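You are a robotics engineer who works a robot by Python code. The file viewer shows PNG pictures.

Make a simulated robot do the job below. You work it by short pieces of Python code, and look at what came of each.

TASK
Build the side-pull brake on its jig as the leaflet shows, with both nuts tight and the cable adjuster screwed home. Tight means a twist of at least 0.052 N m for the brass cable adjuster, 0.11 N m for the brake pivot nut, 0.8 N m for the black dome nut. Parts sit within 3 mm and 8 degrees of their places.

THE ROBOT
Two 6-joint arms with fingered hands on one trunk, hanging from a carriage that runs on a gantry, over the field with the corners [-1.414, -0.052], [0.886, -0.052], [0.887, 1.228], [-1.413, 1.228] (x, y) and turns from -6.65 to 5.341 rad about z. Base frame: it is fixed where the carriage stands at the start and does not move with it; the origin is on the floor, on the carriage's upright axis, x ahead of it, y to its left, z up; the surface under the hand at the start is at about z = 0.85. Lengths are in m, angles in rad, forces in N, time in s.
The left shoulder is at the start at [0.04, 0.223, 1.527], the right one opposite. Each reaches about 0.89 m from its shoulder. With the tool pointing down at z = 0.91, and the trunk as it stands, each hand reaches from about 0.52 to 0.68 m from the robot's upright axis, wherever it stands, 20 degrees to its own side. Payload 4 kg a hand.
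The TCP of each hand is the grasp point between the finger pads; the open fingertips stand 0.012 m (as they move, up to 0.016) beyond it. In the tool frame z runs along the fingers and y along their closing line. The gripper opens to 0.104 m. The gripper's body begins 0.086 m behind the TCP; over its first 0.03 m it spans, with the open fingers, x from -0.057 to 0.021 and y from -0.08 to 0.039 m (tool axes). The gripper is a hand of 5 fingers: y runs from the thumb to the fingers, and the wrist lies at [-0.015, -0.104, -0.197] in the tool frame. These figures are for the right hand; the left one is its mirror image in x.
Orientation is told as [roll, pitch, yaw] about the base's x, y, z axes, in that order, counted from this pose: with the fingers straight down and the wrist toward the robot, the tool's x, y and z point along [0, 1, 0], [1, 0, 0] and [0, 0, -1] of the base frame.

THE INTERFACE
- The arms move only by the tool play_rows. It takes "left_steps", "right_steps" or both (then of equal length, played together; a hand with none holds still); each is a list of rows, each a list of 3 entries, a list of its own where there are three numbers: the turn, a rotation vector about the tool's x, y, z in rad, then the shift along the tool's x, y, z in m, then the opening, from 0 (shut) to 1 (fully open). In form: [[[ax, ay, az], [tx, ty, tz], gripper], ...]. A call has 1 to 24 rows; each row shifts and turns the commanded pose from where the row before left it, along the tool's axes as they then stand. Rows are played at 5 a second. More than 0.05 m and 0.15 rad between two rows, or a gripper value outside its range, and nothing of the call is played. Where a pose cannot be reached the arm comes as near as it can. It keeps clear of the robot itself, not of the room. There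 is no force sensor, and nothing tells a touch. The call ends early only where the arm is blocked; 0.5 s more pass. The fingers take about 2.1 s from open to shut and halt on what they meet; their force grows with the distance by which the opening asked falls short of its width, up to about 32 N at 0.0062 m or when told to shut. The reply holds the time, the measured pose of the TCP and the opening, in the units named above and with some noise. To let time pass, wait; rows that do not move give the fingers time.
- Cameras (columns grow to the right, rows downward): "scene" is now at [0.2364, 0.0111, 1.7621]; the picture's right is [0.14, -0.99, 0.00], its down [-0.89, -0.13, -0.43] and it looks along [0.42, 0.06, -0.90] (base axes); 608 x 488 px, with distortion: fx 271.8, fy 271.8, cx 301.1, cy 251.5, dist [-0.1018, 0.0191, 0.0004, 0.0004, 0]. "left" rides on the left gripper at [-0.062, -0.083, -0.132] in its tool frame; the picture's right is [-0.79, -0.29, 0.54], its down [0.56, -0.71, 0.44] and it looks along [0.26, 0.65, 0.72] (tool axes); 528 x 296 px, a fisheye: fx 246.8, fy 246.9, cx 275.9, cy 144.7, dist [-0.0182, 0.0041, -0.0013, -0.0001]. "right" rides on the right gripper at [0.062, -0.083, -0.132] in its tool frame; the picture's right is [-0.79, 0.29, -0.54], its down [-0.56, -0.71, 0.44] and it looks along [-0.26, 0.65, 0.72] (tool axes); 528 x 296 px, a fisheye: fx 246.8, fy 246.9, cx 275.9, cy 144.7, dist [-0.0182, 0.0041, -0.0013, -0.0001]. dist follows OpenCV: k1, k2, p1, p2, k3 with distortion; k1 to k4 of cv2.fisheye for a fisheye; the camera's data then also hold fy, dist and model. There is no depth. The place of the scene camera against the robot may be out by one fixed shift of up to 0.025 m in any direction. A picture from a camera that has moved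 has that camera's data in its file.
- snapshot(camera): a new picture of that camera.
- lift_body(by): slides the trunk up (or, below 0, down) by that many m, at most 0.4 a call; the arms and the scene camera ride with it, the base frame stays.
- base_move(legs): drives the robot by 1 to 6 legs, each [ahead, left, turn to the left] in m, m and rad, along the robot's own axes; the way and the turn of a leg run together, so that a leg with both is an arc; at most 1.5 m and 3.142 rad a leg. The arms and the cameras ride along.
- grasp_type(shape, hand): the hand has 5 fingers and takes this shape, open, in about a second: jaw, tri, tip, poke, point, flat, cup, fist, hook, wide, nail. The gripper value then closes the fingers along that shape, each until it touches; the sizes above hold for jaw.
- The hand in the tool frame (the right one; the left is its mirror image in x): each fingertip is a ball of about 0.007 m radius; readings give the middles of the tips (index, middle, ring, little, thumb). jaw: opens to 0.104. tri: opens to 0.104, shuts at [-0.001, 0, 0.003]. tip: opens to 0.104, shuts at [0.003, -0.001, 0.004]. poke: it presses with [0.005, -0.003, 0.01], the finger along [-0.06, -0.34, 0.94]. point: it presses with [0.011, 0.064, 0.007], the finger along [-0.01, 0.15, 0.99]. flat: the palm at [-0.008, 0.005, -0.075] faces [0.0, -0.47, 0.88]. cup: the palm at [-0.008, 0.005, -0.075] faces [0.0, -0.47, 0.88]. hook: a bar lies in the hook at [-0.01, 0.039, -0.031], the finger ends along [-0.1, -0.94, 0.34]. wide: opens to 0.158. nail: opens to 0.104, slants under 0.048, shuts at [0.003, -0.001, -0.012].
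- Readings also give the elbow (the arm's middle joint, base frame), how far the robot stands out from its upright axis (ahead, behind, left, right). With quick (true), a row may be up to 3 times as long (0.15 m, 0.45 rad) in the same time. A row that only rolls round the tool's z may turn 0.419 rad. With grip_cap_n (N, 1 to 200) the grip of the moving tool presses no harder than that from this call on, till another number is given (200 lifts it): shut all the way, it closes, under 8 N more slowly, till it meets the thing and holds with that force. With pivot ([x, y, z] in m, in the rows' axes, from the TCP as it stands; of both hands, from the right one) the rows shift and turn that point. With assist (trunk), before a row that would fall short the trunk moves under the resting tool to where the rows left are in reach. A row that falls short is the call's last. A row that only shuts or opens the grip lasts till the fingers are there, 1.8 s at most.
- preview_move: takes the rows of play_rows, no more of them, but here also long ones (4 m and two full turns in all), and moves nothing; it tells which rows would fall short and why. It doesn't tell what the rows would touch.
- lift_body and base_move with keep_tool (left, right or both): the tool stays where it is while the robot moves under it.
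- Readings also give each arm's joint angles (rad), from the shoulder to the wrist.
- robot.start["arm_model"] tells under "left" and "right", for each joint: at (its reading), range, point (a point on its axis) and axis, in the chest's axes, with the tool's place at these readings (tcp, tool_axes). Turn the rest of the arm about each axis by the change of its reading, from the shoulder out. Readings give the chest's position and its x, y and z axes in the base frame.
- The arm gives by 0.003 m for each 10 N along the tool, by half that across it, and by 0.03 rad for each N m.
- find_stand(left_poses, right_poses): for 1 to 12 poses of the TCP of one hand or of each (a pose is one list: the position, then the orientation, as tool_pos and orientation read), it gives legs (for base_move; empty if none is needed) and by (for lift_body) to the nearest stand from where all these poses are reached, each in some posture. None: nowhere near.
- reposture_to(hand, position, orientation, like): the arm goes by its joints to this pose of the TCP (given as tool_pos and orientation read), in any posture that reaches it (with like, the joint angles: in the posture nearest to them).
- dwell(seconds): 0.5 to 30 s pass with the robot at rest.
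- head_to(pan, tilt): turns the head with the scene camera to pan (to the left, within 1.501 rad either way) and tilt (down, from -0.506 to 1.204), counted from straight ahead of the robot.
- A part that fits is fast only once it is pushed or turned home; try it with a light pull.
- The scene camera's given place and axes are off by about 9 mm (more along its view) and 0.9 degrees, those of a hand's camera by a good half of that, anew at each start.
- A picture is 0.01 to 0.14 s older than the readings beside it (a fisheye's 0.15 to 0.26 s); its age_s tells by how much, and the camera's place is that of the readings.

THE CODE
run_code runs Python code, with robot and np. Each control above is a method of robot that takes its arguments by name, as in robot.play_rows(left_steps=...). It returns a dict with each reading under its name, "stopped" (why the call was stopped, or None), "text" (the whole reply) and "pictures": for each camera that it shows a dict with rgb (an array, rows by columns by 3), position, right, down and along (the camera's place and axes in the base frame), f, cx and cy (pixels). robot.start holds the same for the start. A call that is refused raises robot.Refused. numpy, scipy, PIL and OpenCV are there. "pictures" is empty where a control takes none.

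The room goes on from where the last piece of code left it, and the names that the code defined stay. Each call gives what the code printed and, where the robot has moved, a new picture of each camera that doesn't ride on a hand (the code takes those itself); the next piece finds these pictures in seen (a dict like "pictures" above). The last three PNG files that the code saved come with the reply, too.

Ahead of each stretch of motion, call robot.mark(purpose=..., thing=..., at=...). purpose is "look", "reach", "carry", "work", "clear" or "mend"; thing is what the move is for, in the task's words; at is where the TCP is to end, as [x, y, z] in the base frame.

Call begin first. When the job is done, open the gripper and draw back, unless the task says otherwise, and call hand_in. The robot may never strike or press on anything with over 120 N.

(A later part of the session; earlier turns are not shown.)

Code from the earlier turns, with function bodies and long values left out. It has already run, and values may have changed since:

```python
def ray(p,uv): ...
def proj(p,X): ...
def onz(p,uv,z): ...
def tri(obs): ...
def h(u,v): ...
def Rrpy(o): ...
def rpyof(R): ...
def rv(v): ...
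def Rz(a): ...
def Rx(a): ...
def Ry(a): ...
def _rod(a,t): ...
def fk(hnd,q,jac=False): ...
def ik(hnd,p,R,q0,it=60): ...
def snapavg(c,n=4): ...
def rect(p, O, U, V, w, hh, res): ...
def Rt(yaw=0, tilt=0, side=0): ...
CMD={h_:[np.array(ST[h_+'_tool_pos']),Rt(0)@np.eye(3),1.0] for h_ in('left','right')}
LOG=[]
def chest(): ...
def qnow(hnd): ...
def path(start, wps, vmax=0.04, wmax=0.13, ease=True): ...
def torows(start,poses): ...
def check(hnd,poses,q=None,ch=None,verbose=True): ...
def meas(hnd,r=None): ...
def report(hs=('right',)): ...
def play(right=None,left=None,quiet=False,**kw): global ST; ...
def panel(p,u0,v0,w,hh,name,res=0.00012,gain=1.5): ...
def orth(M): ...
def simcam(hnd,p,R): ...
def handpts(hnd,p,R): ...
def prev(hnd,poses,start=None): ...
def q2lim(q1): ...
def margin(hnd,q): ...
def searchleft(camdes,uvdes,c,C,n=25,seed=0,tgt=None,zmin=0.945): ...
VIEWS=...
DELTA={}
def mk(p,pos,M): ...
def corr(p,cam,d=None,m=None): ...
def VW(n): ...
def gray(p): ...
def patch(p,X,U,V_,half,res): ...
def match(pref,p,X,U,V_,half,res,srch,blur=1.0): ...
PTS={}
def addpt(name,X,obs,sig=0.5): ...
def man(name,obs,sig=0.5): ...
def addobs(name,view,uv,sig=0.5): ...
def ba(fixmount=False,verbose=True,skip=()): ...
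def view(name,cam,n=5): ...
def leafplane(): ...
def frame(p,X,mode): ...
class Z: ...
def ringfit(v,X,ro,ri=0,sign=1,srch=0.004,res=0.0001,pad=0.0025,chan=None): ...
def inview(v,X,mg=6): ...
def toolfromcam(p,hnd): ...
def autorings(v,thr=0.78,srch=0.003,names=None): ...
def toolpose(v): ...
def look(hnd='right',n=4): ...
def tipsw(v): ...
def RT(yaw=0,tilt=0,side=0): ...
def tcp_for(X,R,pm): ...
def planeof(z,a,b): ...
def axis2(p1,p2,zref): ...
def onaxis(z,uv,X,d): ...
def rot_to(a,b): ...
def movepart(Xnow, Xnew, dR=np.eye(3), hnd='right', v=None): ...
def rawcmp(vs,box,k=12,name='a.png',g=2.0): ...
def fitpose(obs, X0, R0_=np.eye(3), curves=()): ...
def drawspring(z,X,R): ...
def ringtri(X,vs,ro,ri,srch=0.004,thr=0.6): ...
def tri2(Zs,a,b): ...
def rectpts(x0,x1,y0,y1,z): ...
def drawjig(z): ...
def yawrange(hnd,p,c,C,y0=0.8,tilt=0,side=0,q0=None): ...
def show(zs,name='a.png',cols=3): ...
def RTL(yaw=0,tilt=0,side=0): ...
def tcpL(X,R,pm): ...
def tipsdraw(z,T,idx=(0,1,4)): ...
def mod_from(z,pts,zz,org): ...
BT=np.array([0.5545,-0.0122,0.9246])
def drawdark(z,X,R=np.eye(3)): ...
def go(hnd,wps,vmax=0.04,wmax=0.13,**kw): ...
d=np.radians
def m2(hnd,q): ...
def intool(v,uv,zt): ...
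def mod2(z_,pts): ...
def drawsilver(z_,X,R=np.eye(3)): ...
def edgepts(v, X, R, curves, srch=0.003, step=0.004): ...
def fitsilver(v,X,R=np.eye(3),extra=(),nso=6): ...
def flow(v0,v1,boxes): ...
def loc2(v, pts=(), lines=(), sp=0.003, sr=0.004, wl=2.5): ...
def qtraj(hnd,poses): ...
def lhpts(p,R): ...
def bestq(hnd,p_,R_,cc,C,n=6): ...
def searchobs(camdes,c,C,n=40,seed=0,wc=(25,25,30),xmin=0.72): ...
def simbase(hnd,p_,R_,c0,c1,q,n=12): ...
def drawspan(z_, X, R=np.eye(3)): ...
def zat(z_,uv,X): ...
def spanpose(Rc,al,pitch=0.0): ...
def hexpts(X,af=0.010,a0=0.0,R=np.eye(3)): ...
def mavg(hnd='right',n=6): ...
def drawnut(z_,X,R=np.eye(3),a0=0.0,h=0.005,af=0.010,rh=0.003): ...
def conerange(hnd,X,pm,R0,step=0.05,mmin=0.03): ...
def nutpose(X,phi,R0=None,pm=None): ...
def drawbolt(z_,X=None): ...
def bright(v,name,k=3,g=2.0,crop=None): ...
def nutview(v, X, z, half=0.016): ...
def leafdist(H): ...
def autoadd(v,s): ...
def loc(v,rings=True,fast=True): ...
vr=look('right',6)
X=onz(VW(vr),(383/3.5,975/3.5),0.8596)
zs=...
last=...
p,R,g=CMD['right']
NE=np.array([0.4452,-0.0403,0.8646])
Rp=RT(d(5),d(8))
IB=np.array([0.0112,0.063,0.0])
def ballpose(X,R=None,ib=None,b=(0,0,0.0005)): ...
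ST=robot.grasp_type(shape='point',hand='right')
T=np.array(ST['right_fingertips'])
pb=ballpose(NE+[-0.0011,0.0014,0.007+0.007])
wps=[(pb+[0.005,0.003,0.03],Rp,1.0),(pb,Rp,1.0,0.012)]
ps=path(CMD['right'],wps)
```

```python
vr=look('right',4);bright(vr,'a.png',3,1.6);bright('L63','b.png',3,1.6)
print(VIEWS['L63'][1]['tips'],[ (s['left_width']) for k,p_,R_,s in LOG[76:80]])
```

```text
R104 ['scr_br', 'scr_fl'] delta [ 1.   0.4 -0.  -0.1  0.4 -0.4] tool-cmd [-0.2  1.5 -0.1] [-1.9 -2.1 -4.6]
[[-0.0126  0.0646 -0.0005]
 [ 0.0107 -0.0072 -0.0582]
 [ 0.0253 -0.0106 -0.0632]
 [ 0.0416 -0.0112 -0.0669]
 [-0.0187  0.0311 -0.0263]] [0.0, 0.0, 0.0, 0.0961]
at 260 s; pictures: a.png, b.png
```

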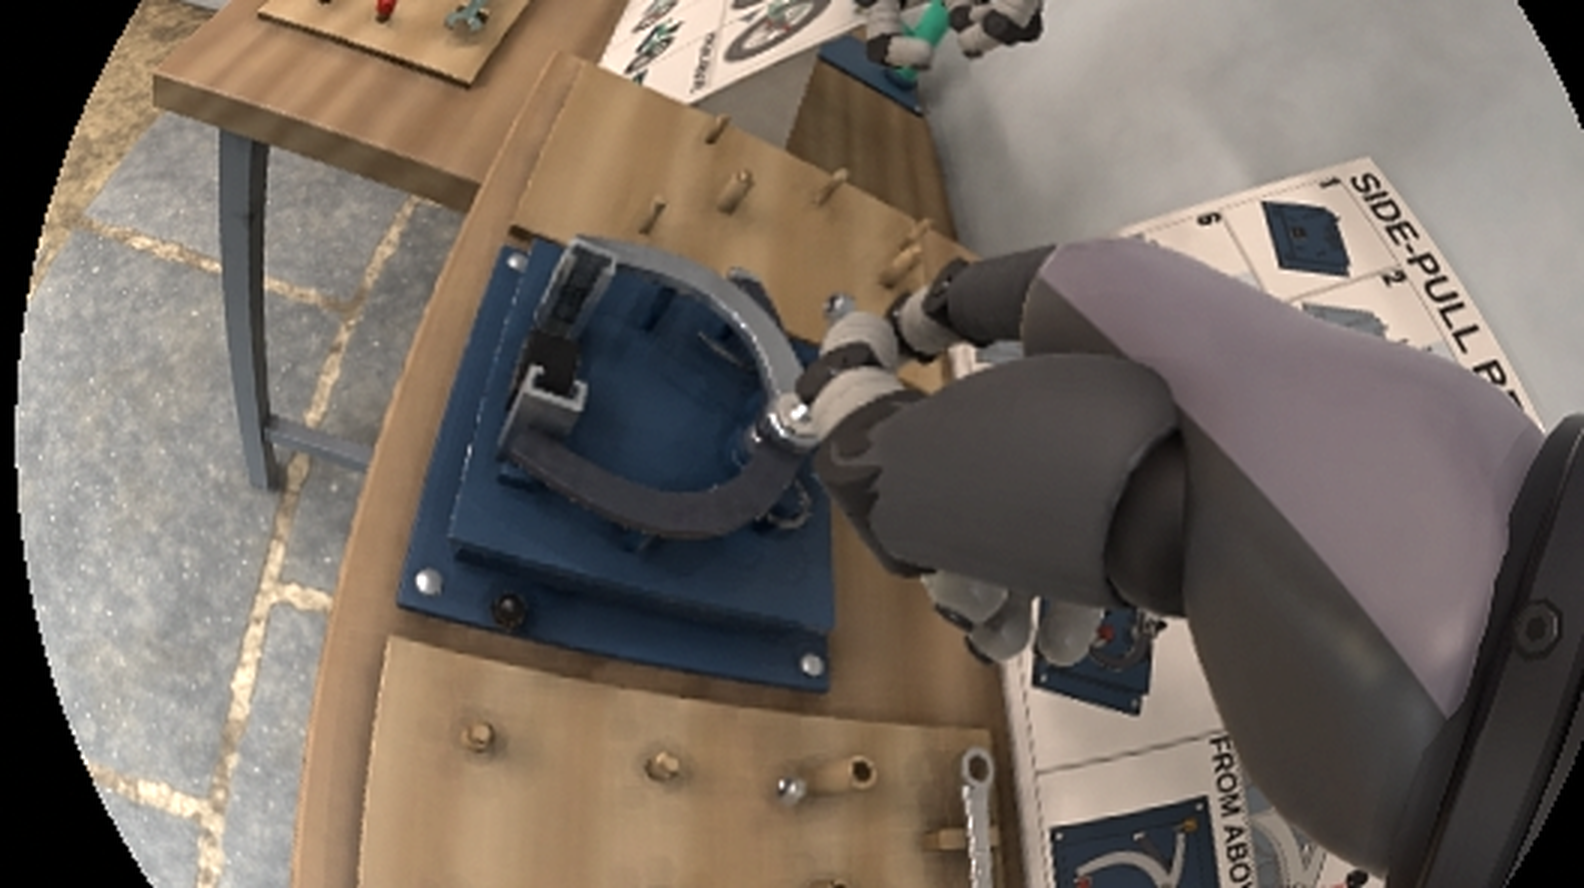

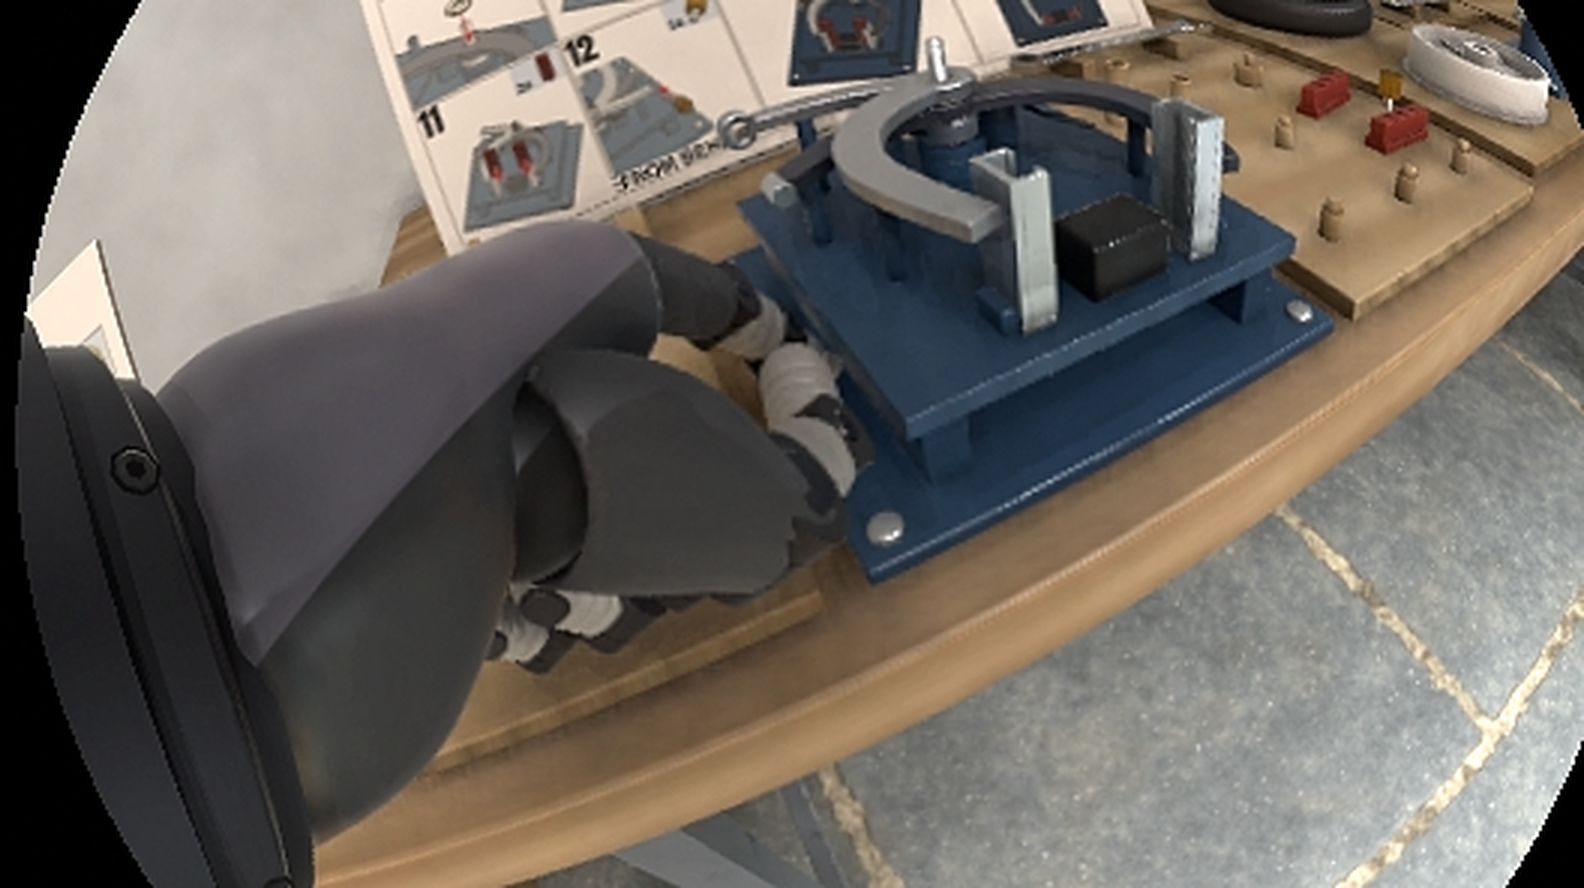

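```python
za=Z('R104',NE-[0,0,0.005],0.015,'side',650)
Xa=onz(VW('R104'),(790/3,790/3),0.8606);print(Xa)
ST=robot.grasp_type(shape='nail',hand='right');CMD['right'][2]=1.0
T=np.array(ST['right_fingertips']);print(T)
Rp=RT(d(0),d(-1));IB=np.array([0.011,0.058,0.003])
pb=ballpose(NE+[-0.0011,0.003,0.007+0.008])
print(pb,(pb+T@Rp.T).round(3))
wps=[(pb+[0.005,0.003,0.03],Rp,1.0),(pb,Rp,1.0,0.012)]
go('right',wps)
vr=look('right',6)
T=tipsw(vr);print(T[[0,4]],ST['right_fingertips'])
z1=Z(vr,NE,0.025,'side',800);tipsdraw(z1,T,(0,));z1.line(hexpts(NE-[0,0,0.005],0.01,d(30),Rz(d(-19))@Rx(d(90))))
show([za,z1][1:],cols=1);bright(vr,'b.png',3,1.6)
```

```text
[ 0.4448 -0.0403  0.8606]
[[ 0.0102  0.0582  0.0028]
 [-0.0095 -0.0041 -0.0476]
 [-0.0256 -0.0076 -0.0567]
 [-0.0413 -0.0101 -0.0618]
 [ 0.0015 -0.0543  0.0031]]
[0.4329 0.0206 0.883 ] [[ 0.443 -0.038  0.879]
 [ 0.424  0.024  0.931]
 [ 0.407  0.027  0.94 ]
 [ 0.392  0.03   0.945]
 [ 0.434  0.075  0.881]]
NOTE ["right joints allow a turn about the tool's z of: [2.967, -2.793]"]
right t 264.2 cmd [0.4329 0.0206 0.883 ] meas-cmd mm [ 2.8 -0.5 -0.6] rot mrad [-2. -0. -3.] w 0.0997 chest z 1.5494 stopped None
R105 [] delta [0. 0. 0. 0. 0. 0.] tool-cmd [ 2.6  1.1 -0.3] [-2.1  0.4 -3.5]
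[[ 0.4468 -0.0355  0.8788]
 [ 0.437   0.0812  0.8814]] [[0.0113, 0.0572, 0.0031], [-0.0095, -0.0038, -0.0478], [-0.0261, -0.007, -0.0562], [-0.0413, -0.0101, -0.0618], [0.0014, -0.0595, 0.002]]
at 264 s; pictures: scene, a.png, b.png
```

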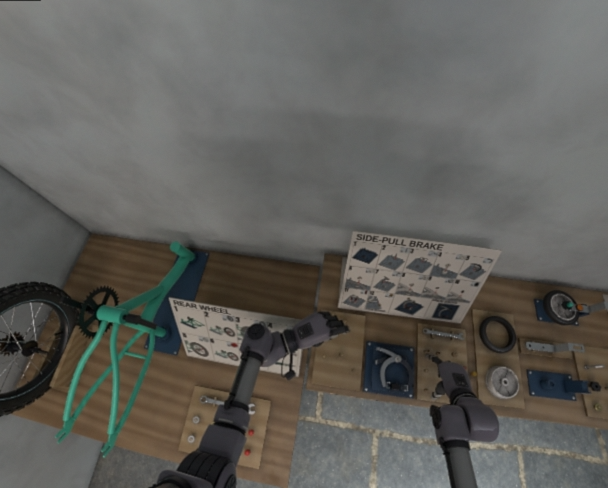

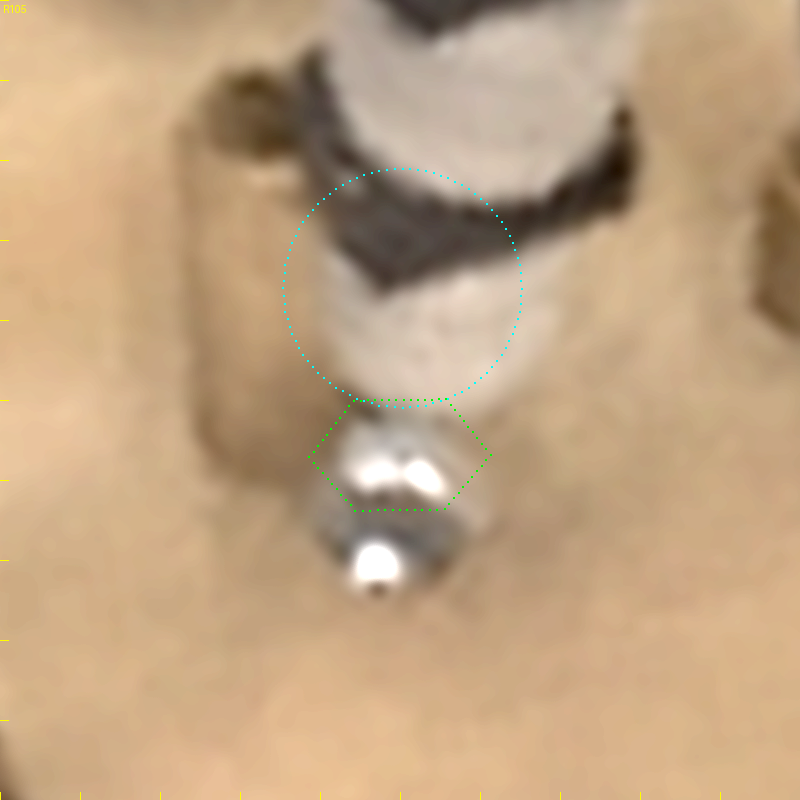

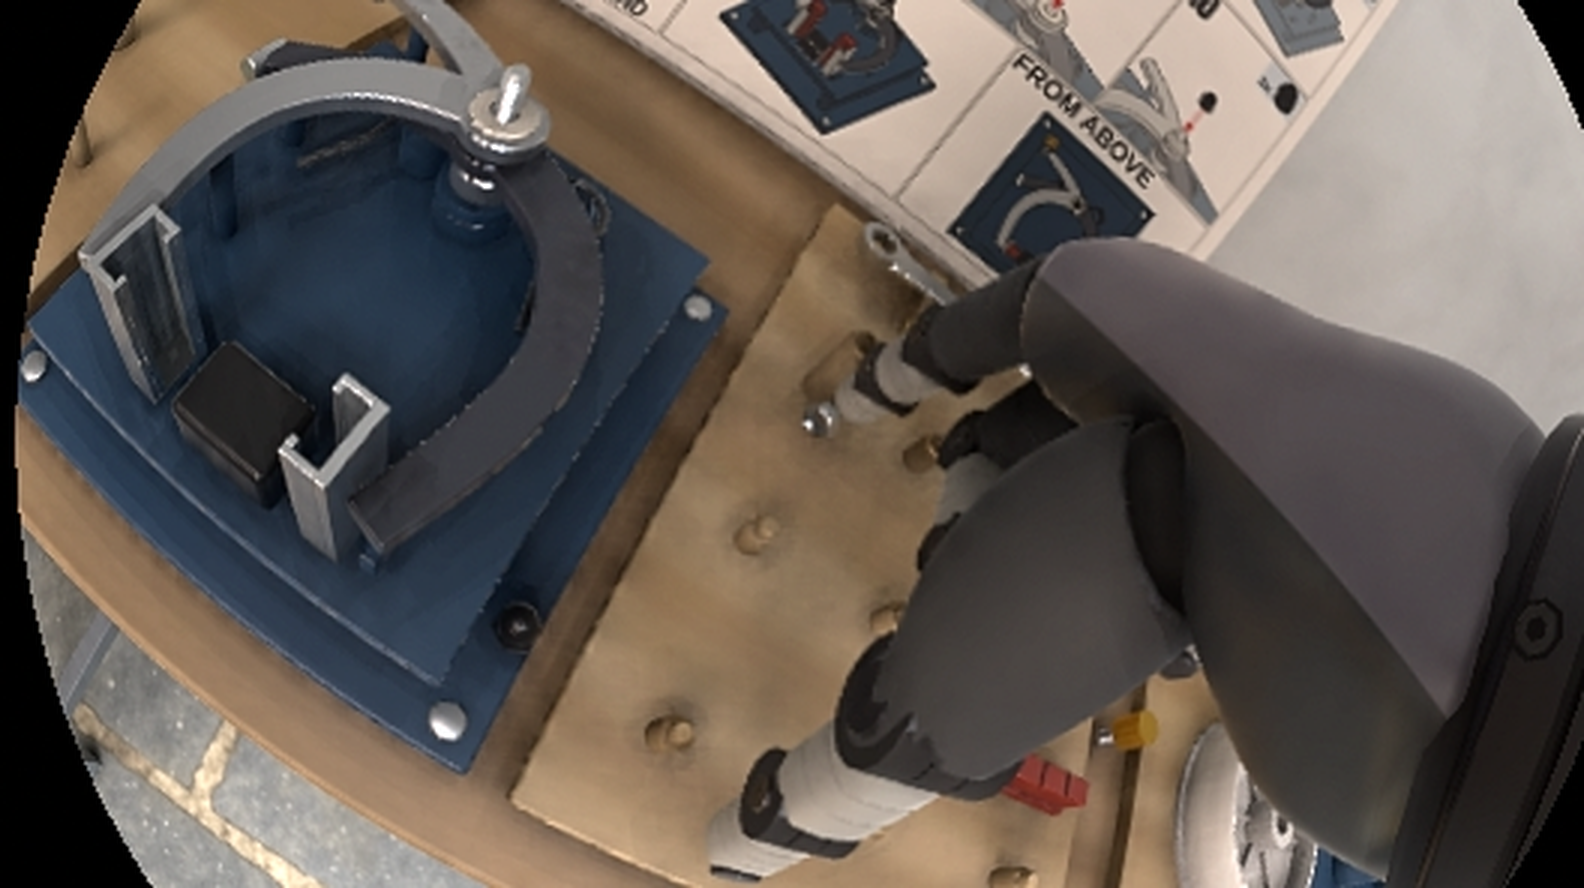

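```python
print(autorings(vr,0.6,0.007))
zs=[Z(vr,PTS[k],0.012,'top',480).circ(PTS[k],0.004) for k in ('scr_br','scr_fr','scr_fl')]+[Z(vr,BT,0.012,'side',480).circ(BT,0.003)]
show(zs,cols=4);print({k:PTS[k] for k in ('scr_br','scr_fr','scr_fl')})
```

```text
['scr_br', 'scr_fl', 'scr_fr']
{'scr_br': array([ 0.4932, -0.0528,  0.855 ]), 'scr_fr': array([0.4933, 0.0847, 0.8549]), 'scr_fl': array([0.6307, 0.0844, 0.8552])}
at 264 s; pictures: a.png
```

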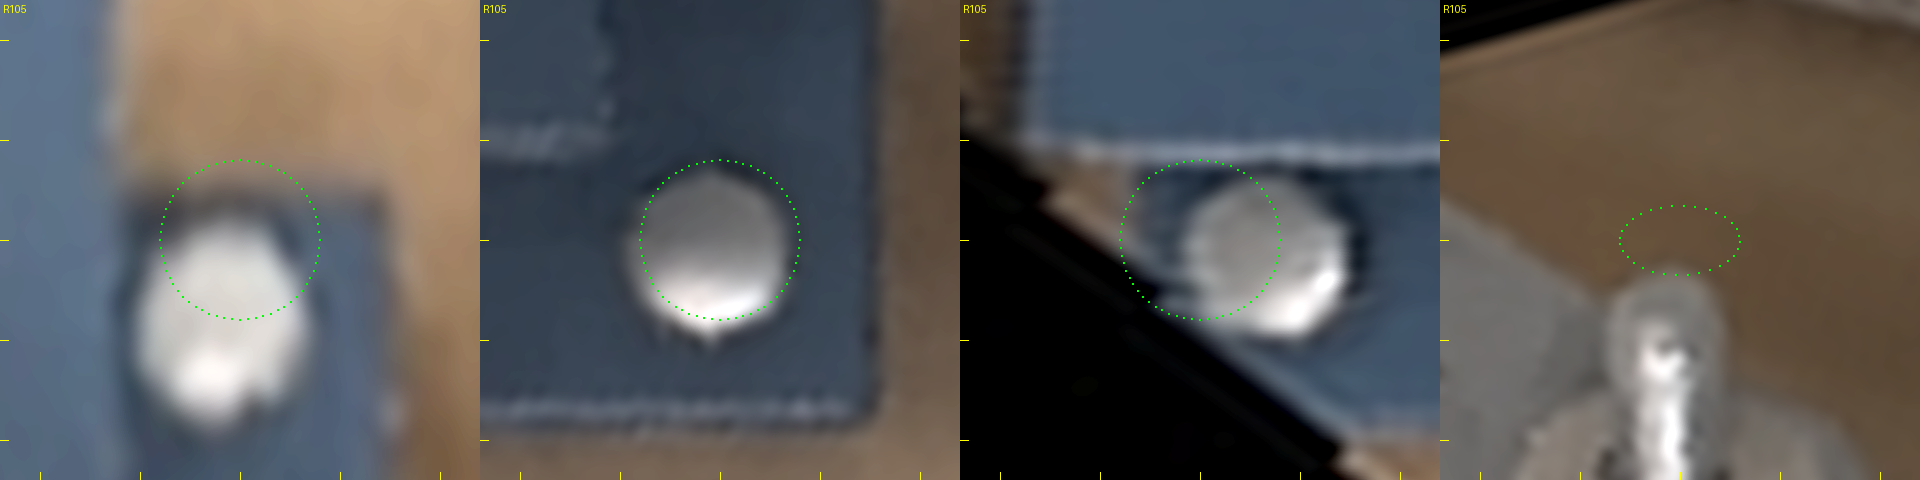

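```python
loc2(vr,[(BT,zs[3].uv(226,300),0.5)],sp=0.003,sr=0.004)
T=tipsw(vr);print(T[[0,4]])
z1=Z(vr,NE,0.025,'side',800);tipsdraw(z1,T,(0,));drawnut(z1,NE-[0,0,0.005],Rz(d(-19))@Rx(d(90)),d(30))
z1.circ([0.4491,-0.0531,0.8546],0.0057);z1.circ([0.4491,-0.0531,0.883],0.0057)
z2=Z(vr,NE,0.025,'side',800)
show([z1,z2],cols=2)
```

```text
R105 res {'scr_br': [0.0, -0.0], 'scr_fl': [0.1, -0.8], 'scr_fr': [0.2, 0.2]} [[-0.7, 0.4]] lf rms None
delta [ 0.  -1.6 -3.6 -0.3 -0.9  3.5] tool-cmd [2.2 0.4 3.1] [-2.1 -1.3 -7.1]
[[ 0.4462 -0.0362  0.8822]
 [ 0.4368  0.0805  0.8848]]
at 264 s; pictures: a.png
```

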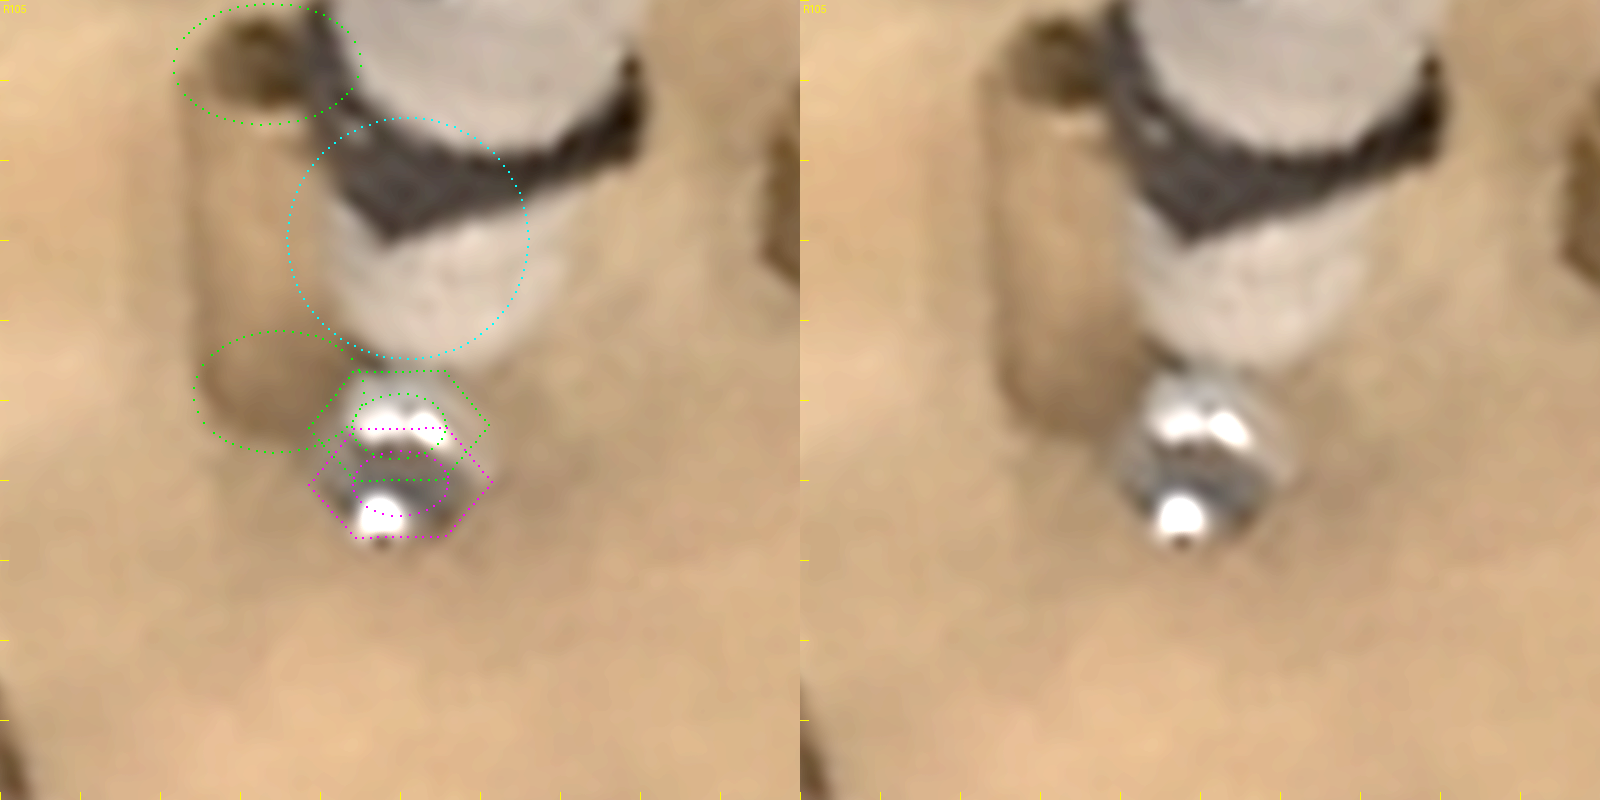

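```python
zs=[]
for v in ('R98','R99','R101','R102','R92b','R90'):
    T=tipsw(v);pp,RR=toolpose(v);z_=Z(v,(T[0]+T[4])/2,0.024,'side',650)
    z_.ball(T[0],0.0075);z_.ball(T[4],0.0082);z_.dot(T[[0,4]]);zs.append(z_)
show(zs)
```

```text
at 264 s; pictures: a.png
```

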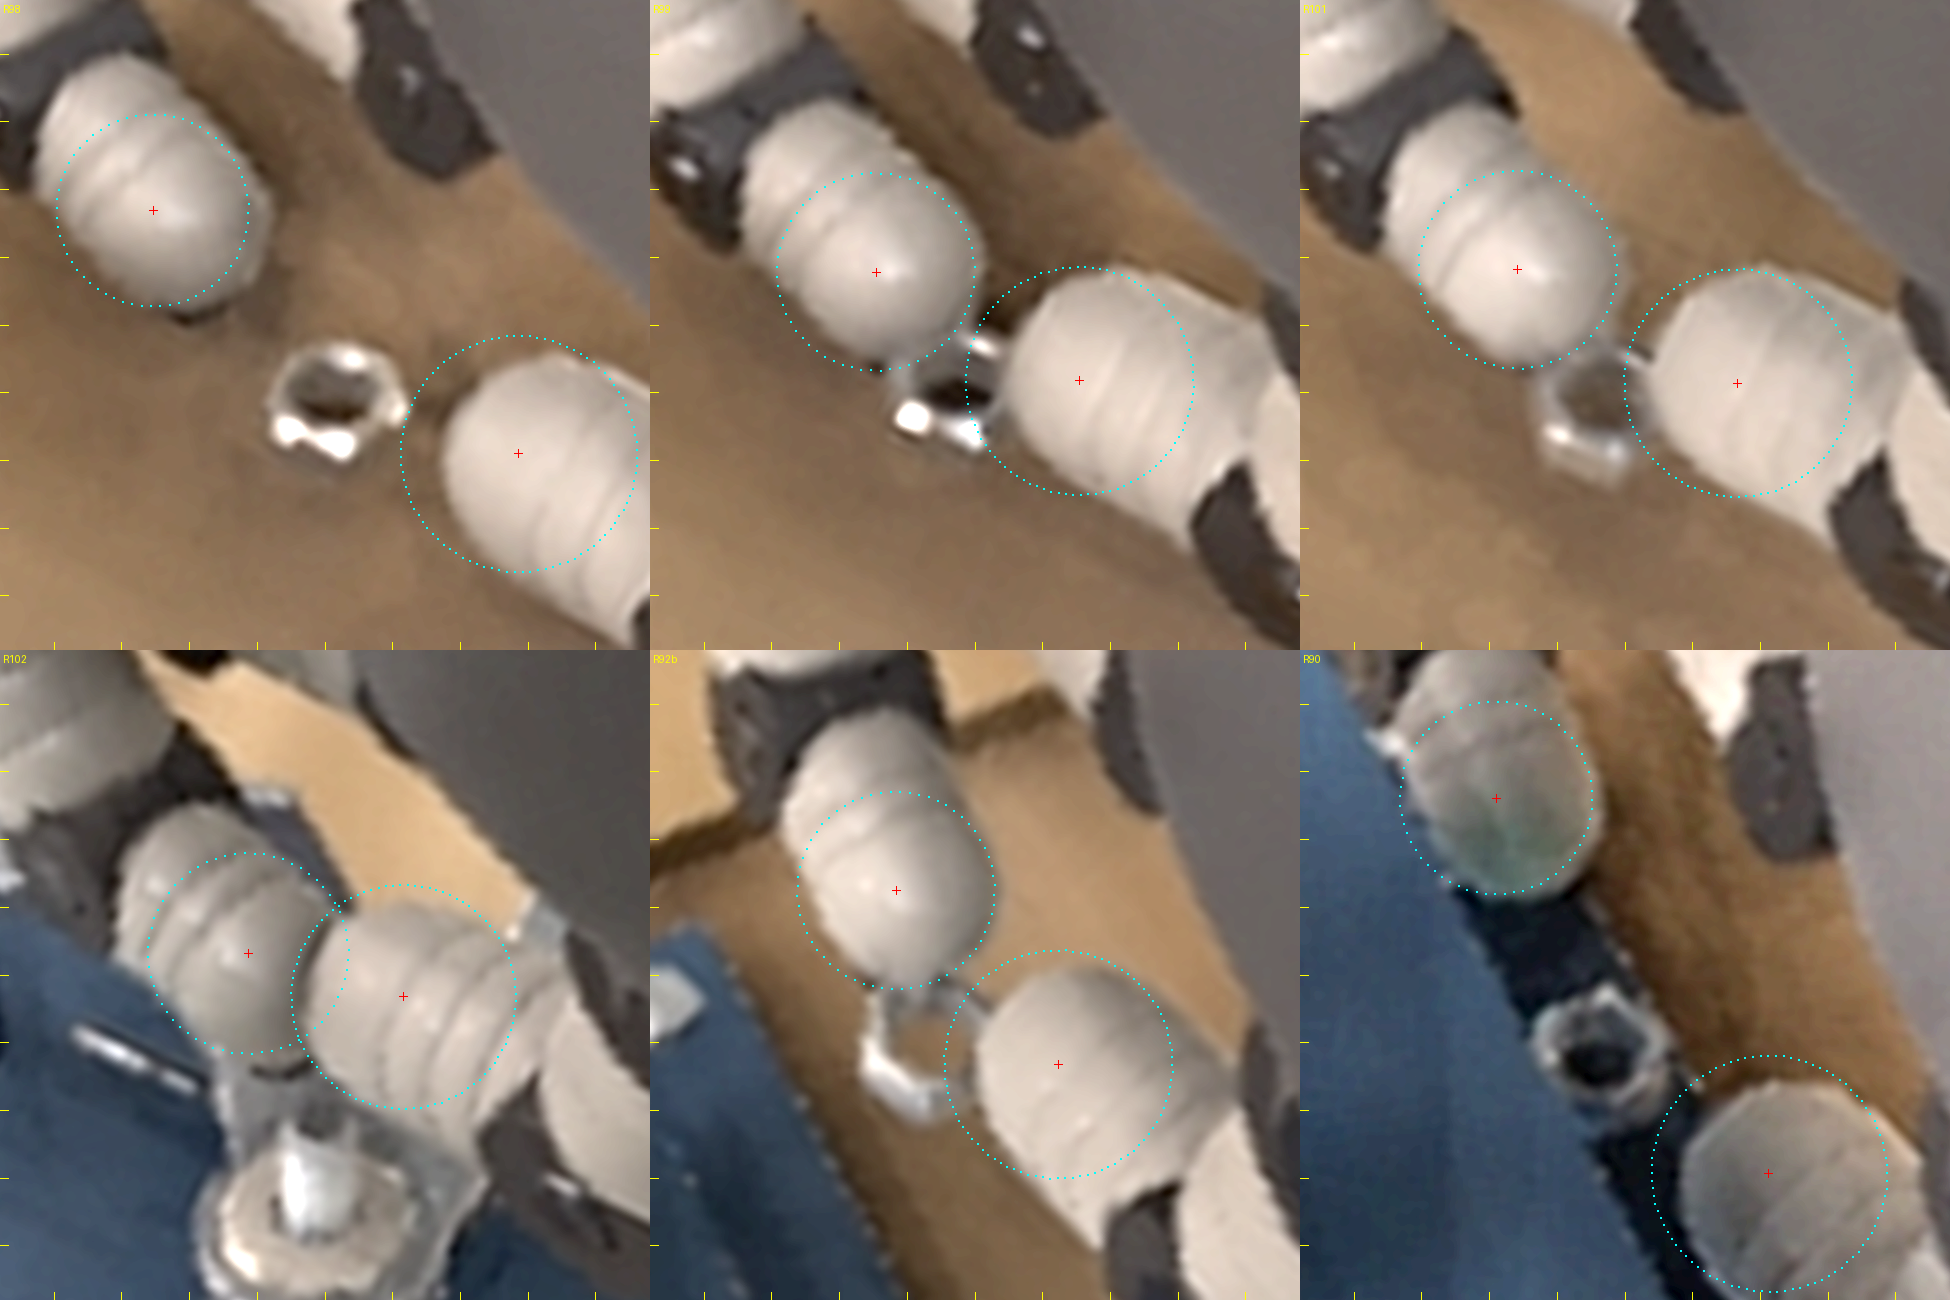

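```python
p,R,g=CMD['right']
b0=np.array([0.4445,-0.035,0.882]);CB=p-b0   # command = ball + CB
u=np.array([0.33,0.94,0])
bt=np.array([0.444,-0.0385,0.8710])
go('right',[(bt+CB+[0,0,0.004],R,g,0.004),(bt+CB,R,g,0.002)])
va=look('right',4)
go('right',[(bt+CB+u*0.009,R,g,0.0015)])
vr=look('right',6)
zs=[]
for v in (va,vr):
    DELTA[v]=DELTA['R105'].copy();autorings(v,0.6,0.004);loc2(v);T=tipsw(v);print(T[0])
    zs.append(Z(v,NE,0.025,'side',800))
show(zs,cols=2)
```

```text
NOTE ["right joints allow a turn about the tool's z of: [2.967, -2.793]"]
right t 265.2 cmd [0.4324 0.0171 0.872 ] meas-cmd mm [ 0.1 -1.7  3.8] rot mrad [-17.  -1.  -5.] w 0.0997 chest z 1.5496 stopped None
R106 ['scr_br'] delta [-0.4  0.2 -0.2 -0.2 -0.2  0.2] tool-cmd [ 0.3 -1.3  2.7] [-18.1   0.9  -3.7]
NOTE ["right joints allow a turn about the tool's z of: [2.967, -2.793]"]
right t 266.9 cmd [0.4354 0.0256 0.872 ] meas-cmd mm [ 2.5 -5.3  4.1] rot mrad [-27.  -3.  -2.] w 0.0983 chest z 1.5495 stopped None
R107 ['scr_br'] delta [ 1.1  0.1 -0.1 -0.1  0.6 -0.6] tool-cmd [ 1.5 -1.1  2.2] [-19.1  -4.1  -1.4]
R106 res {'scr_br': [-0.0, 0.0], 'scr_fr': [0.0, -0.0]} [] lf rms None
delta [-0.1  0.1 -0.1 -0.3 -1.1 -0.4] tool-cmd [ 0.2 -2.2  2. ] [-17.8   0.8  -3.6]
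[ 0.4439 -0.0437  0.8705]
R107 res {'scr_br': [0.0, 0.1], 'scr_fr': [-0.0, -0.1]} [] lf rms None
delta [ 0.7 -0.  -1.7 -0.  -3.4 -4.9] tool-cmd [ 1.4 -5.  -2.1] [-19.5  -4.2  -3. ]
[ 0.4479 -0.0331  0.8664]
at 267 s; pictures: scene, a.png
```

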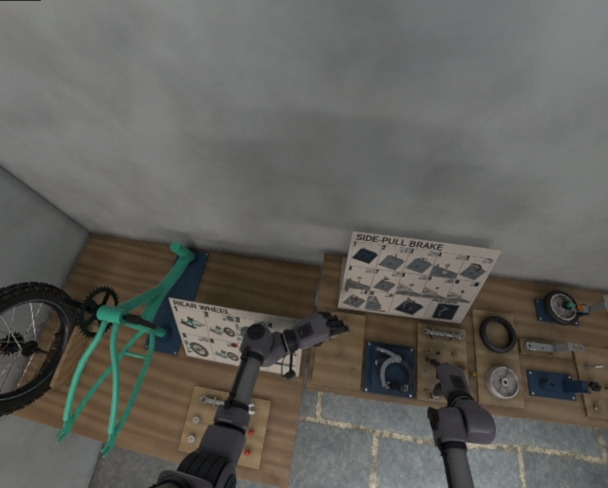

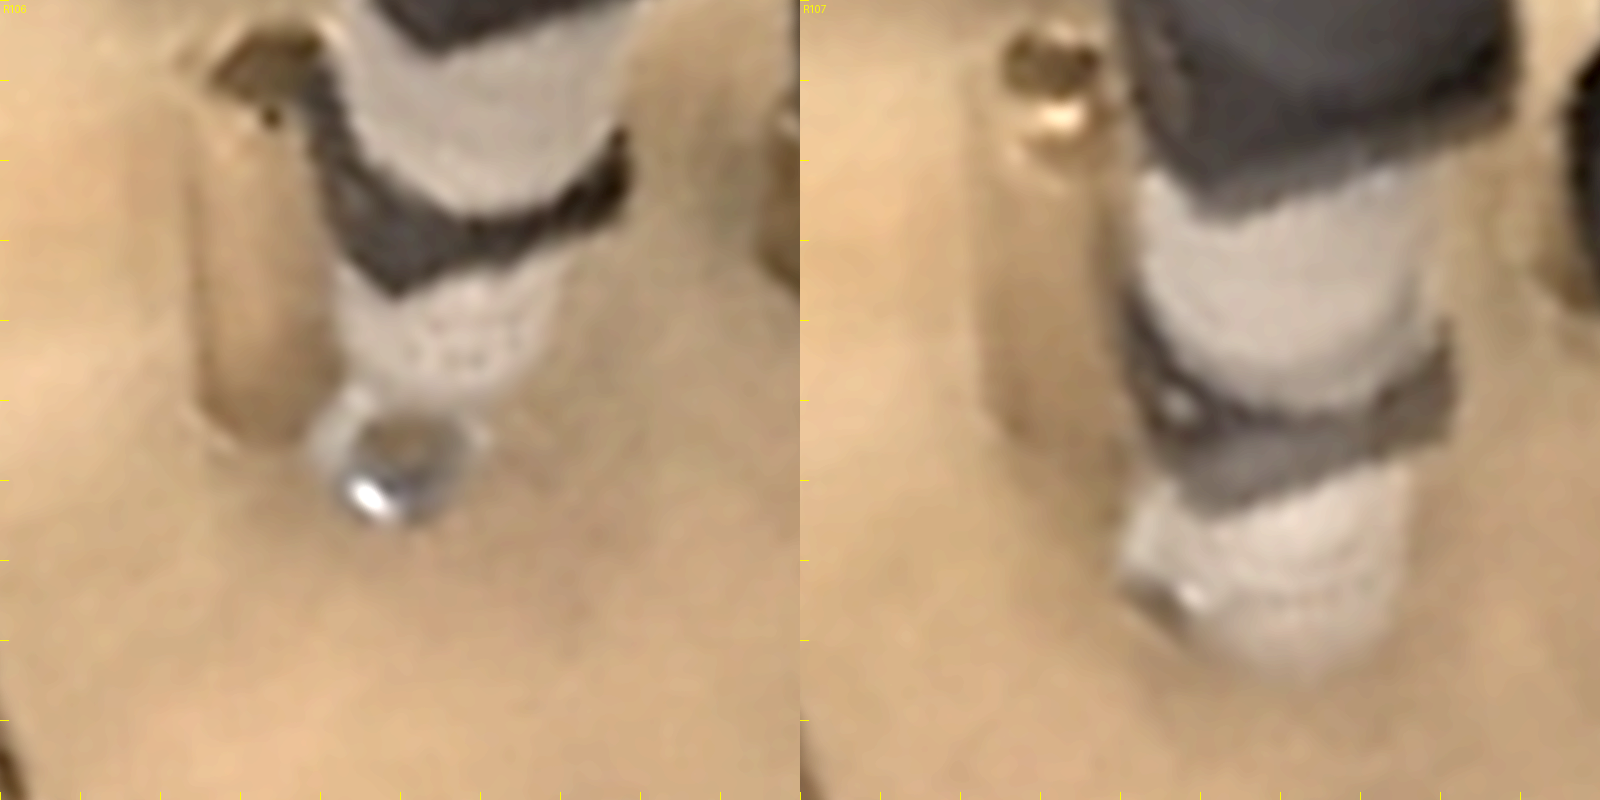

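```python
ST=robot.dwell(seconds=0.5);report()
vr=look('right',6);autorings(vr,0.6,0.005);loc2(vr,sp=0.001,sr=0.002);T=tipsw(vr);print(T[[0,4]],ST['right_fingertips'])
z1=Z(vr,NE+[0.002,0.006,-0.005],0.02,'side',800);z2=Z(vr,NE+[0.002,0.006,-0.005],0.02,'side',800);tipsdraw(z2,T,(0,));drawnut(z2,[0.4477,-0.033,0.8571],a0=d(11),h=0.005)
show([z1,z2],cols=2);bright(vr,'b.png',3,1.6)
```

```text
right t 267.9 cmd [0.4354 0.0256 0.872 ] meas-cmd mm [0.6 0.7 1.7] rot mrad [-14.  -1.  -1.] w 0.0982 chest z 1.5494 stopped None
R108 ['scr_br', 'scr_fr'] delta [ 0.1  0.   0.1 -0.1 -0.7 -0.6] tool-cmd [ 0.8 -1.1  0.9] [-11.2  -0.5  -4.1]
R108 res {'scr_br': [-0.2, 0.2], 'scr_fr': [0.1, -0.1]} [] lf rms None
delta [ 0.4  0.1  0.2 -0.2 -1.1 -1.4] tool-cmd [ 0.7 -1.5  0.1] [-10.8  -0.5  -3.9]
[[ 0.4471 -0.0297  0.868 ]
 [ 0.4376  0.0835  0.8703]] [[0.011, 0.0537, 0.0038], [-0.0095, -0.0038, -0.0478], [-0.0261, -0.007, -0.0562], [-0.0413, -0.0101, -0.0618], [0.0014, -0.0595, 0.002]]
at 270 s; pictures: scene, a.png, b.png
```

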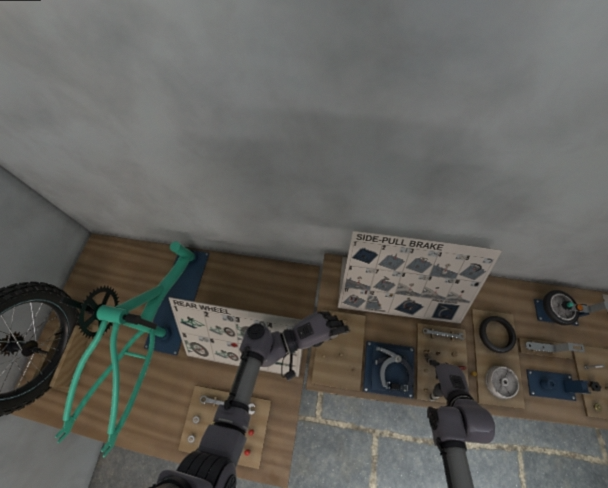

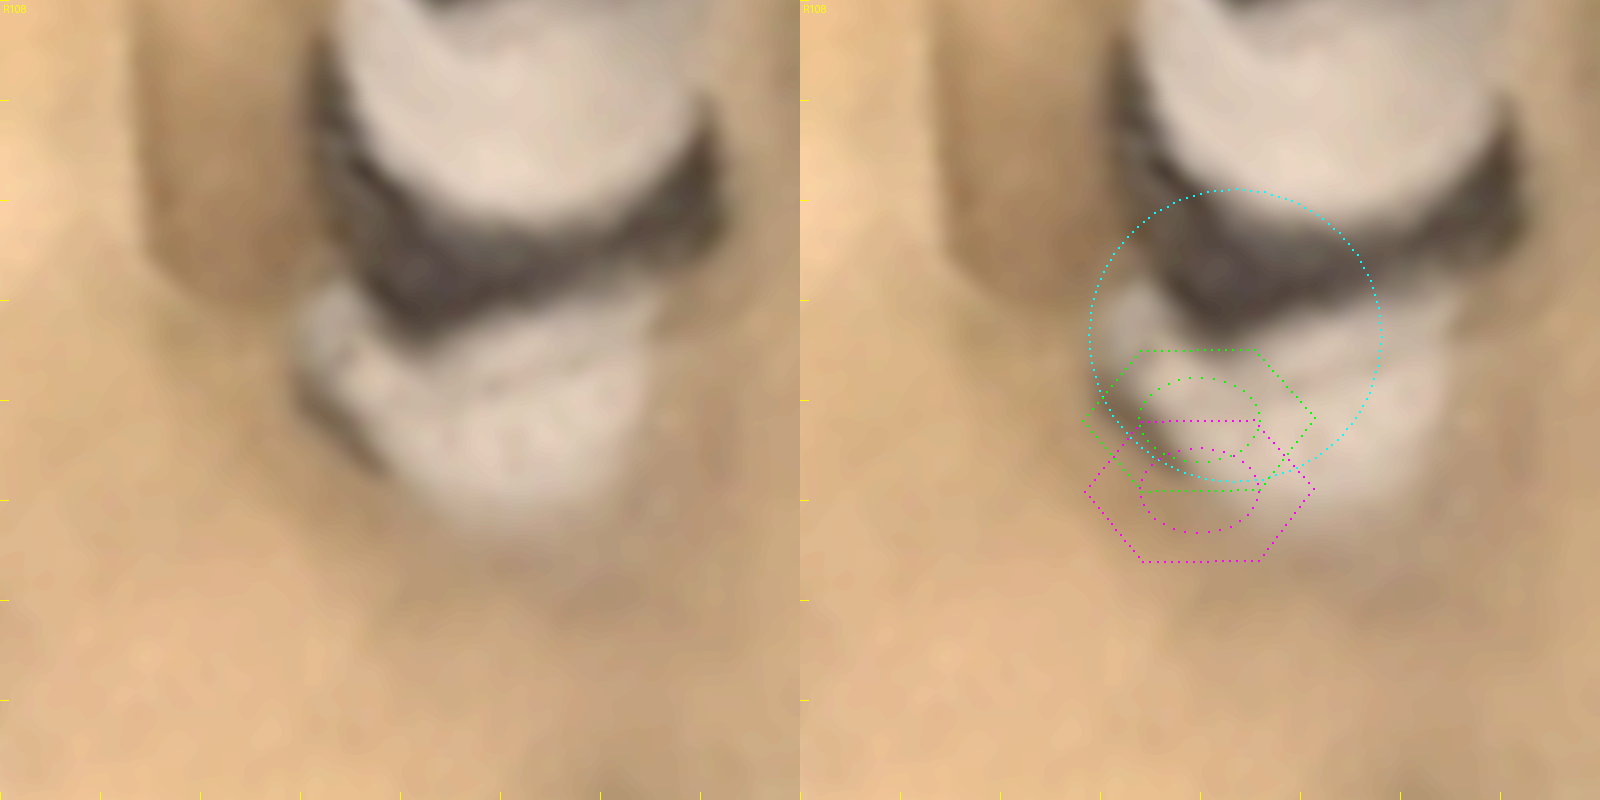

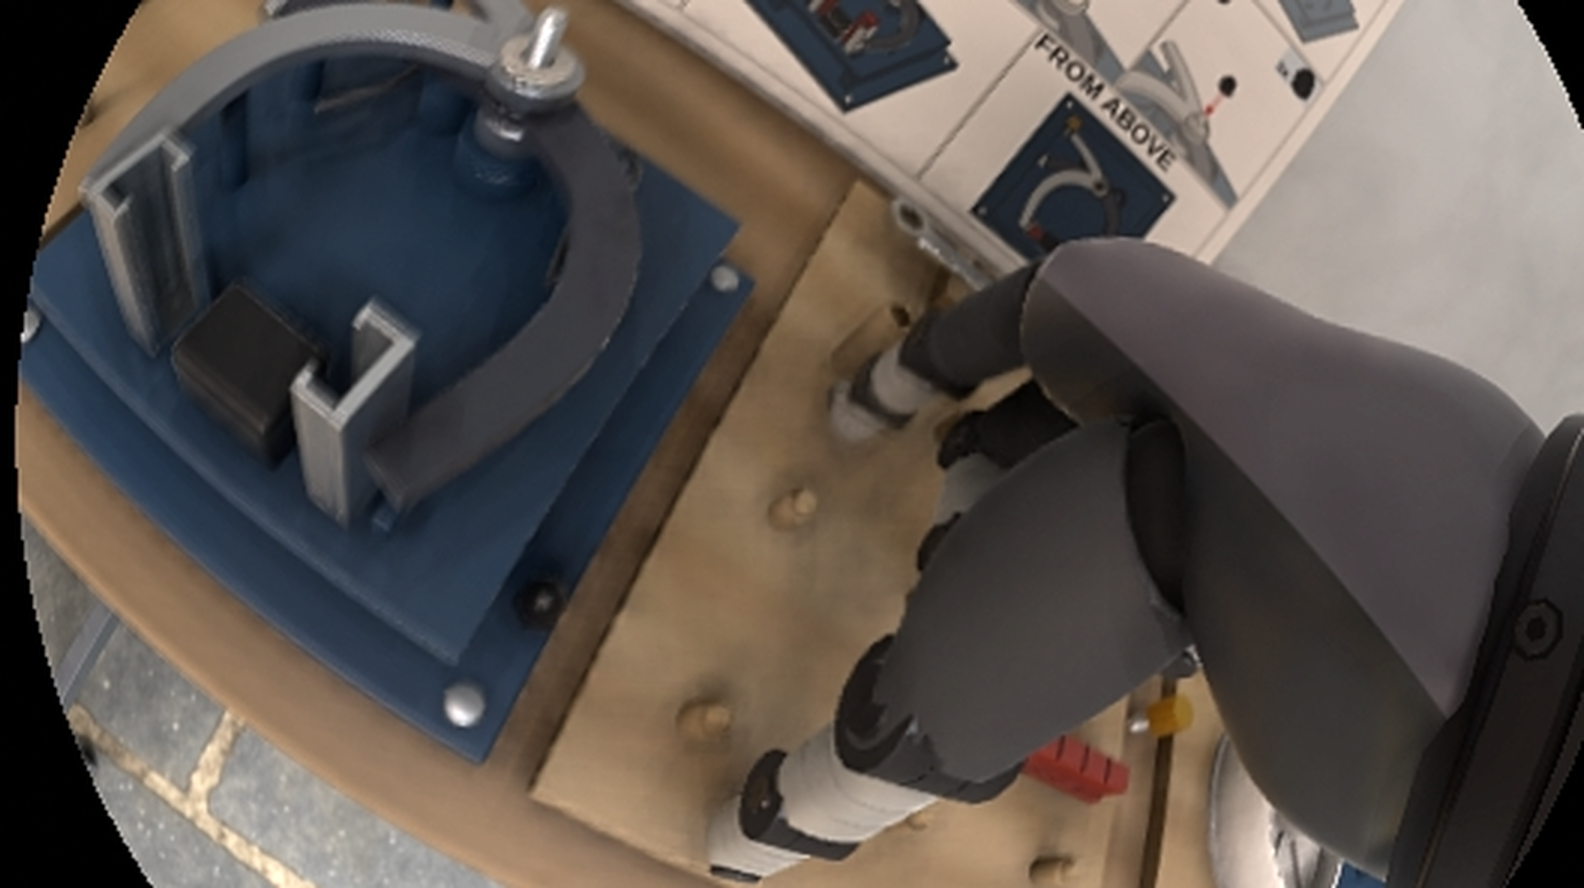

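```python
def hold(hnd='right',n=1,**kw):
    return play(**{hnd:[tuple(CMD[hnd])]*n},quiet=True,**kw)
p,R,g=CMD['right']
go('right',[(p+[0,0,0.005],R,g,0.002),(p+[-0.001,-0.003,0.013],R,g,0.004),(None,None,None),(None,None,None)])
vr=look('right',6);T=tipsw(vr);print(T[[0,4]],ST['right_fingertips'])
z1=Z(vr,NE+[0.002,0.003,-0.005],0.02,'side',800);z2=Z(vr,NE+[0.002,0.003,-0.005],0.02,'side',800);tipsdraw(z2,T,(0,));drawnut(z2,[0.446,-0.039,0.8571],a0=d(11),h=0.005)
show([z1,z2],cols=2);print(VIEWS[vr][1].get('age_s'))
```

```text
NOTE ["right joints allow a turn about the tool's z of: [2.967, -2.793]"]
right t 273.5 cmd [0.4344 0.0226 0.885 ] meas-cmd mm [1.5 0.2 0.1] rot mrad [-4. -1. -4.] w 0.0974 chest z 1.5494 stopped None
R109 ['scr_br'] delta [ 0.4  0.6 -0.6 -0.6  0.2 -0.2] tool-cmd [1.7 0.4 0.1] [-2.5 -0.3 -4.8]
[[ 0.4469 -0.0331  0.8809]
 [ 0.4376  0.0825  0.8838]] [[0.0109, 0.0561, 0.0035], [-0.0095, -0.0038, -0.0478], [-0.0261, -0.007, -0.0562], [-0.0413, -0.0101, -0.0618], [0.0014, -0.0595, 0.002]]
0.203
at 275 s; pictures: scene, a.png
```

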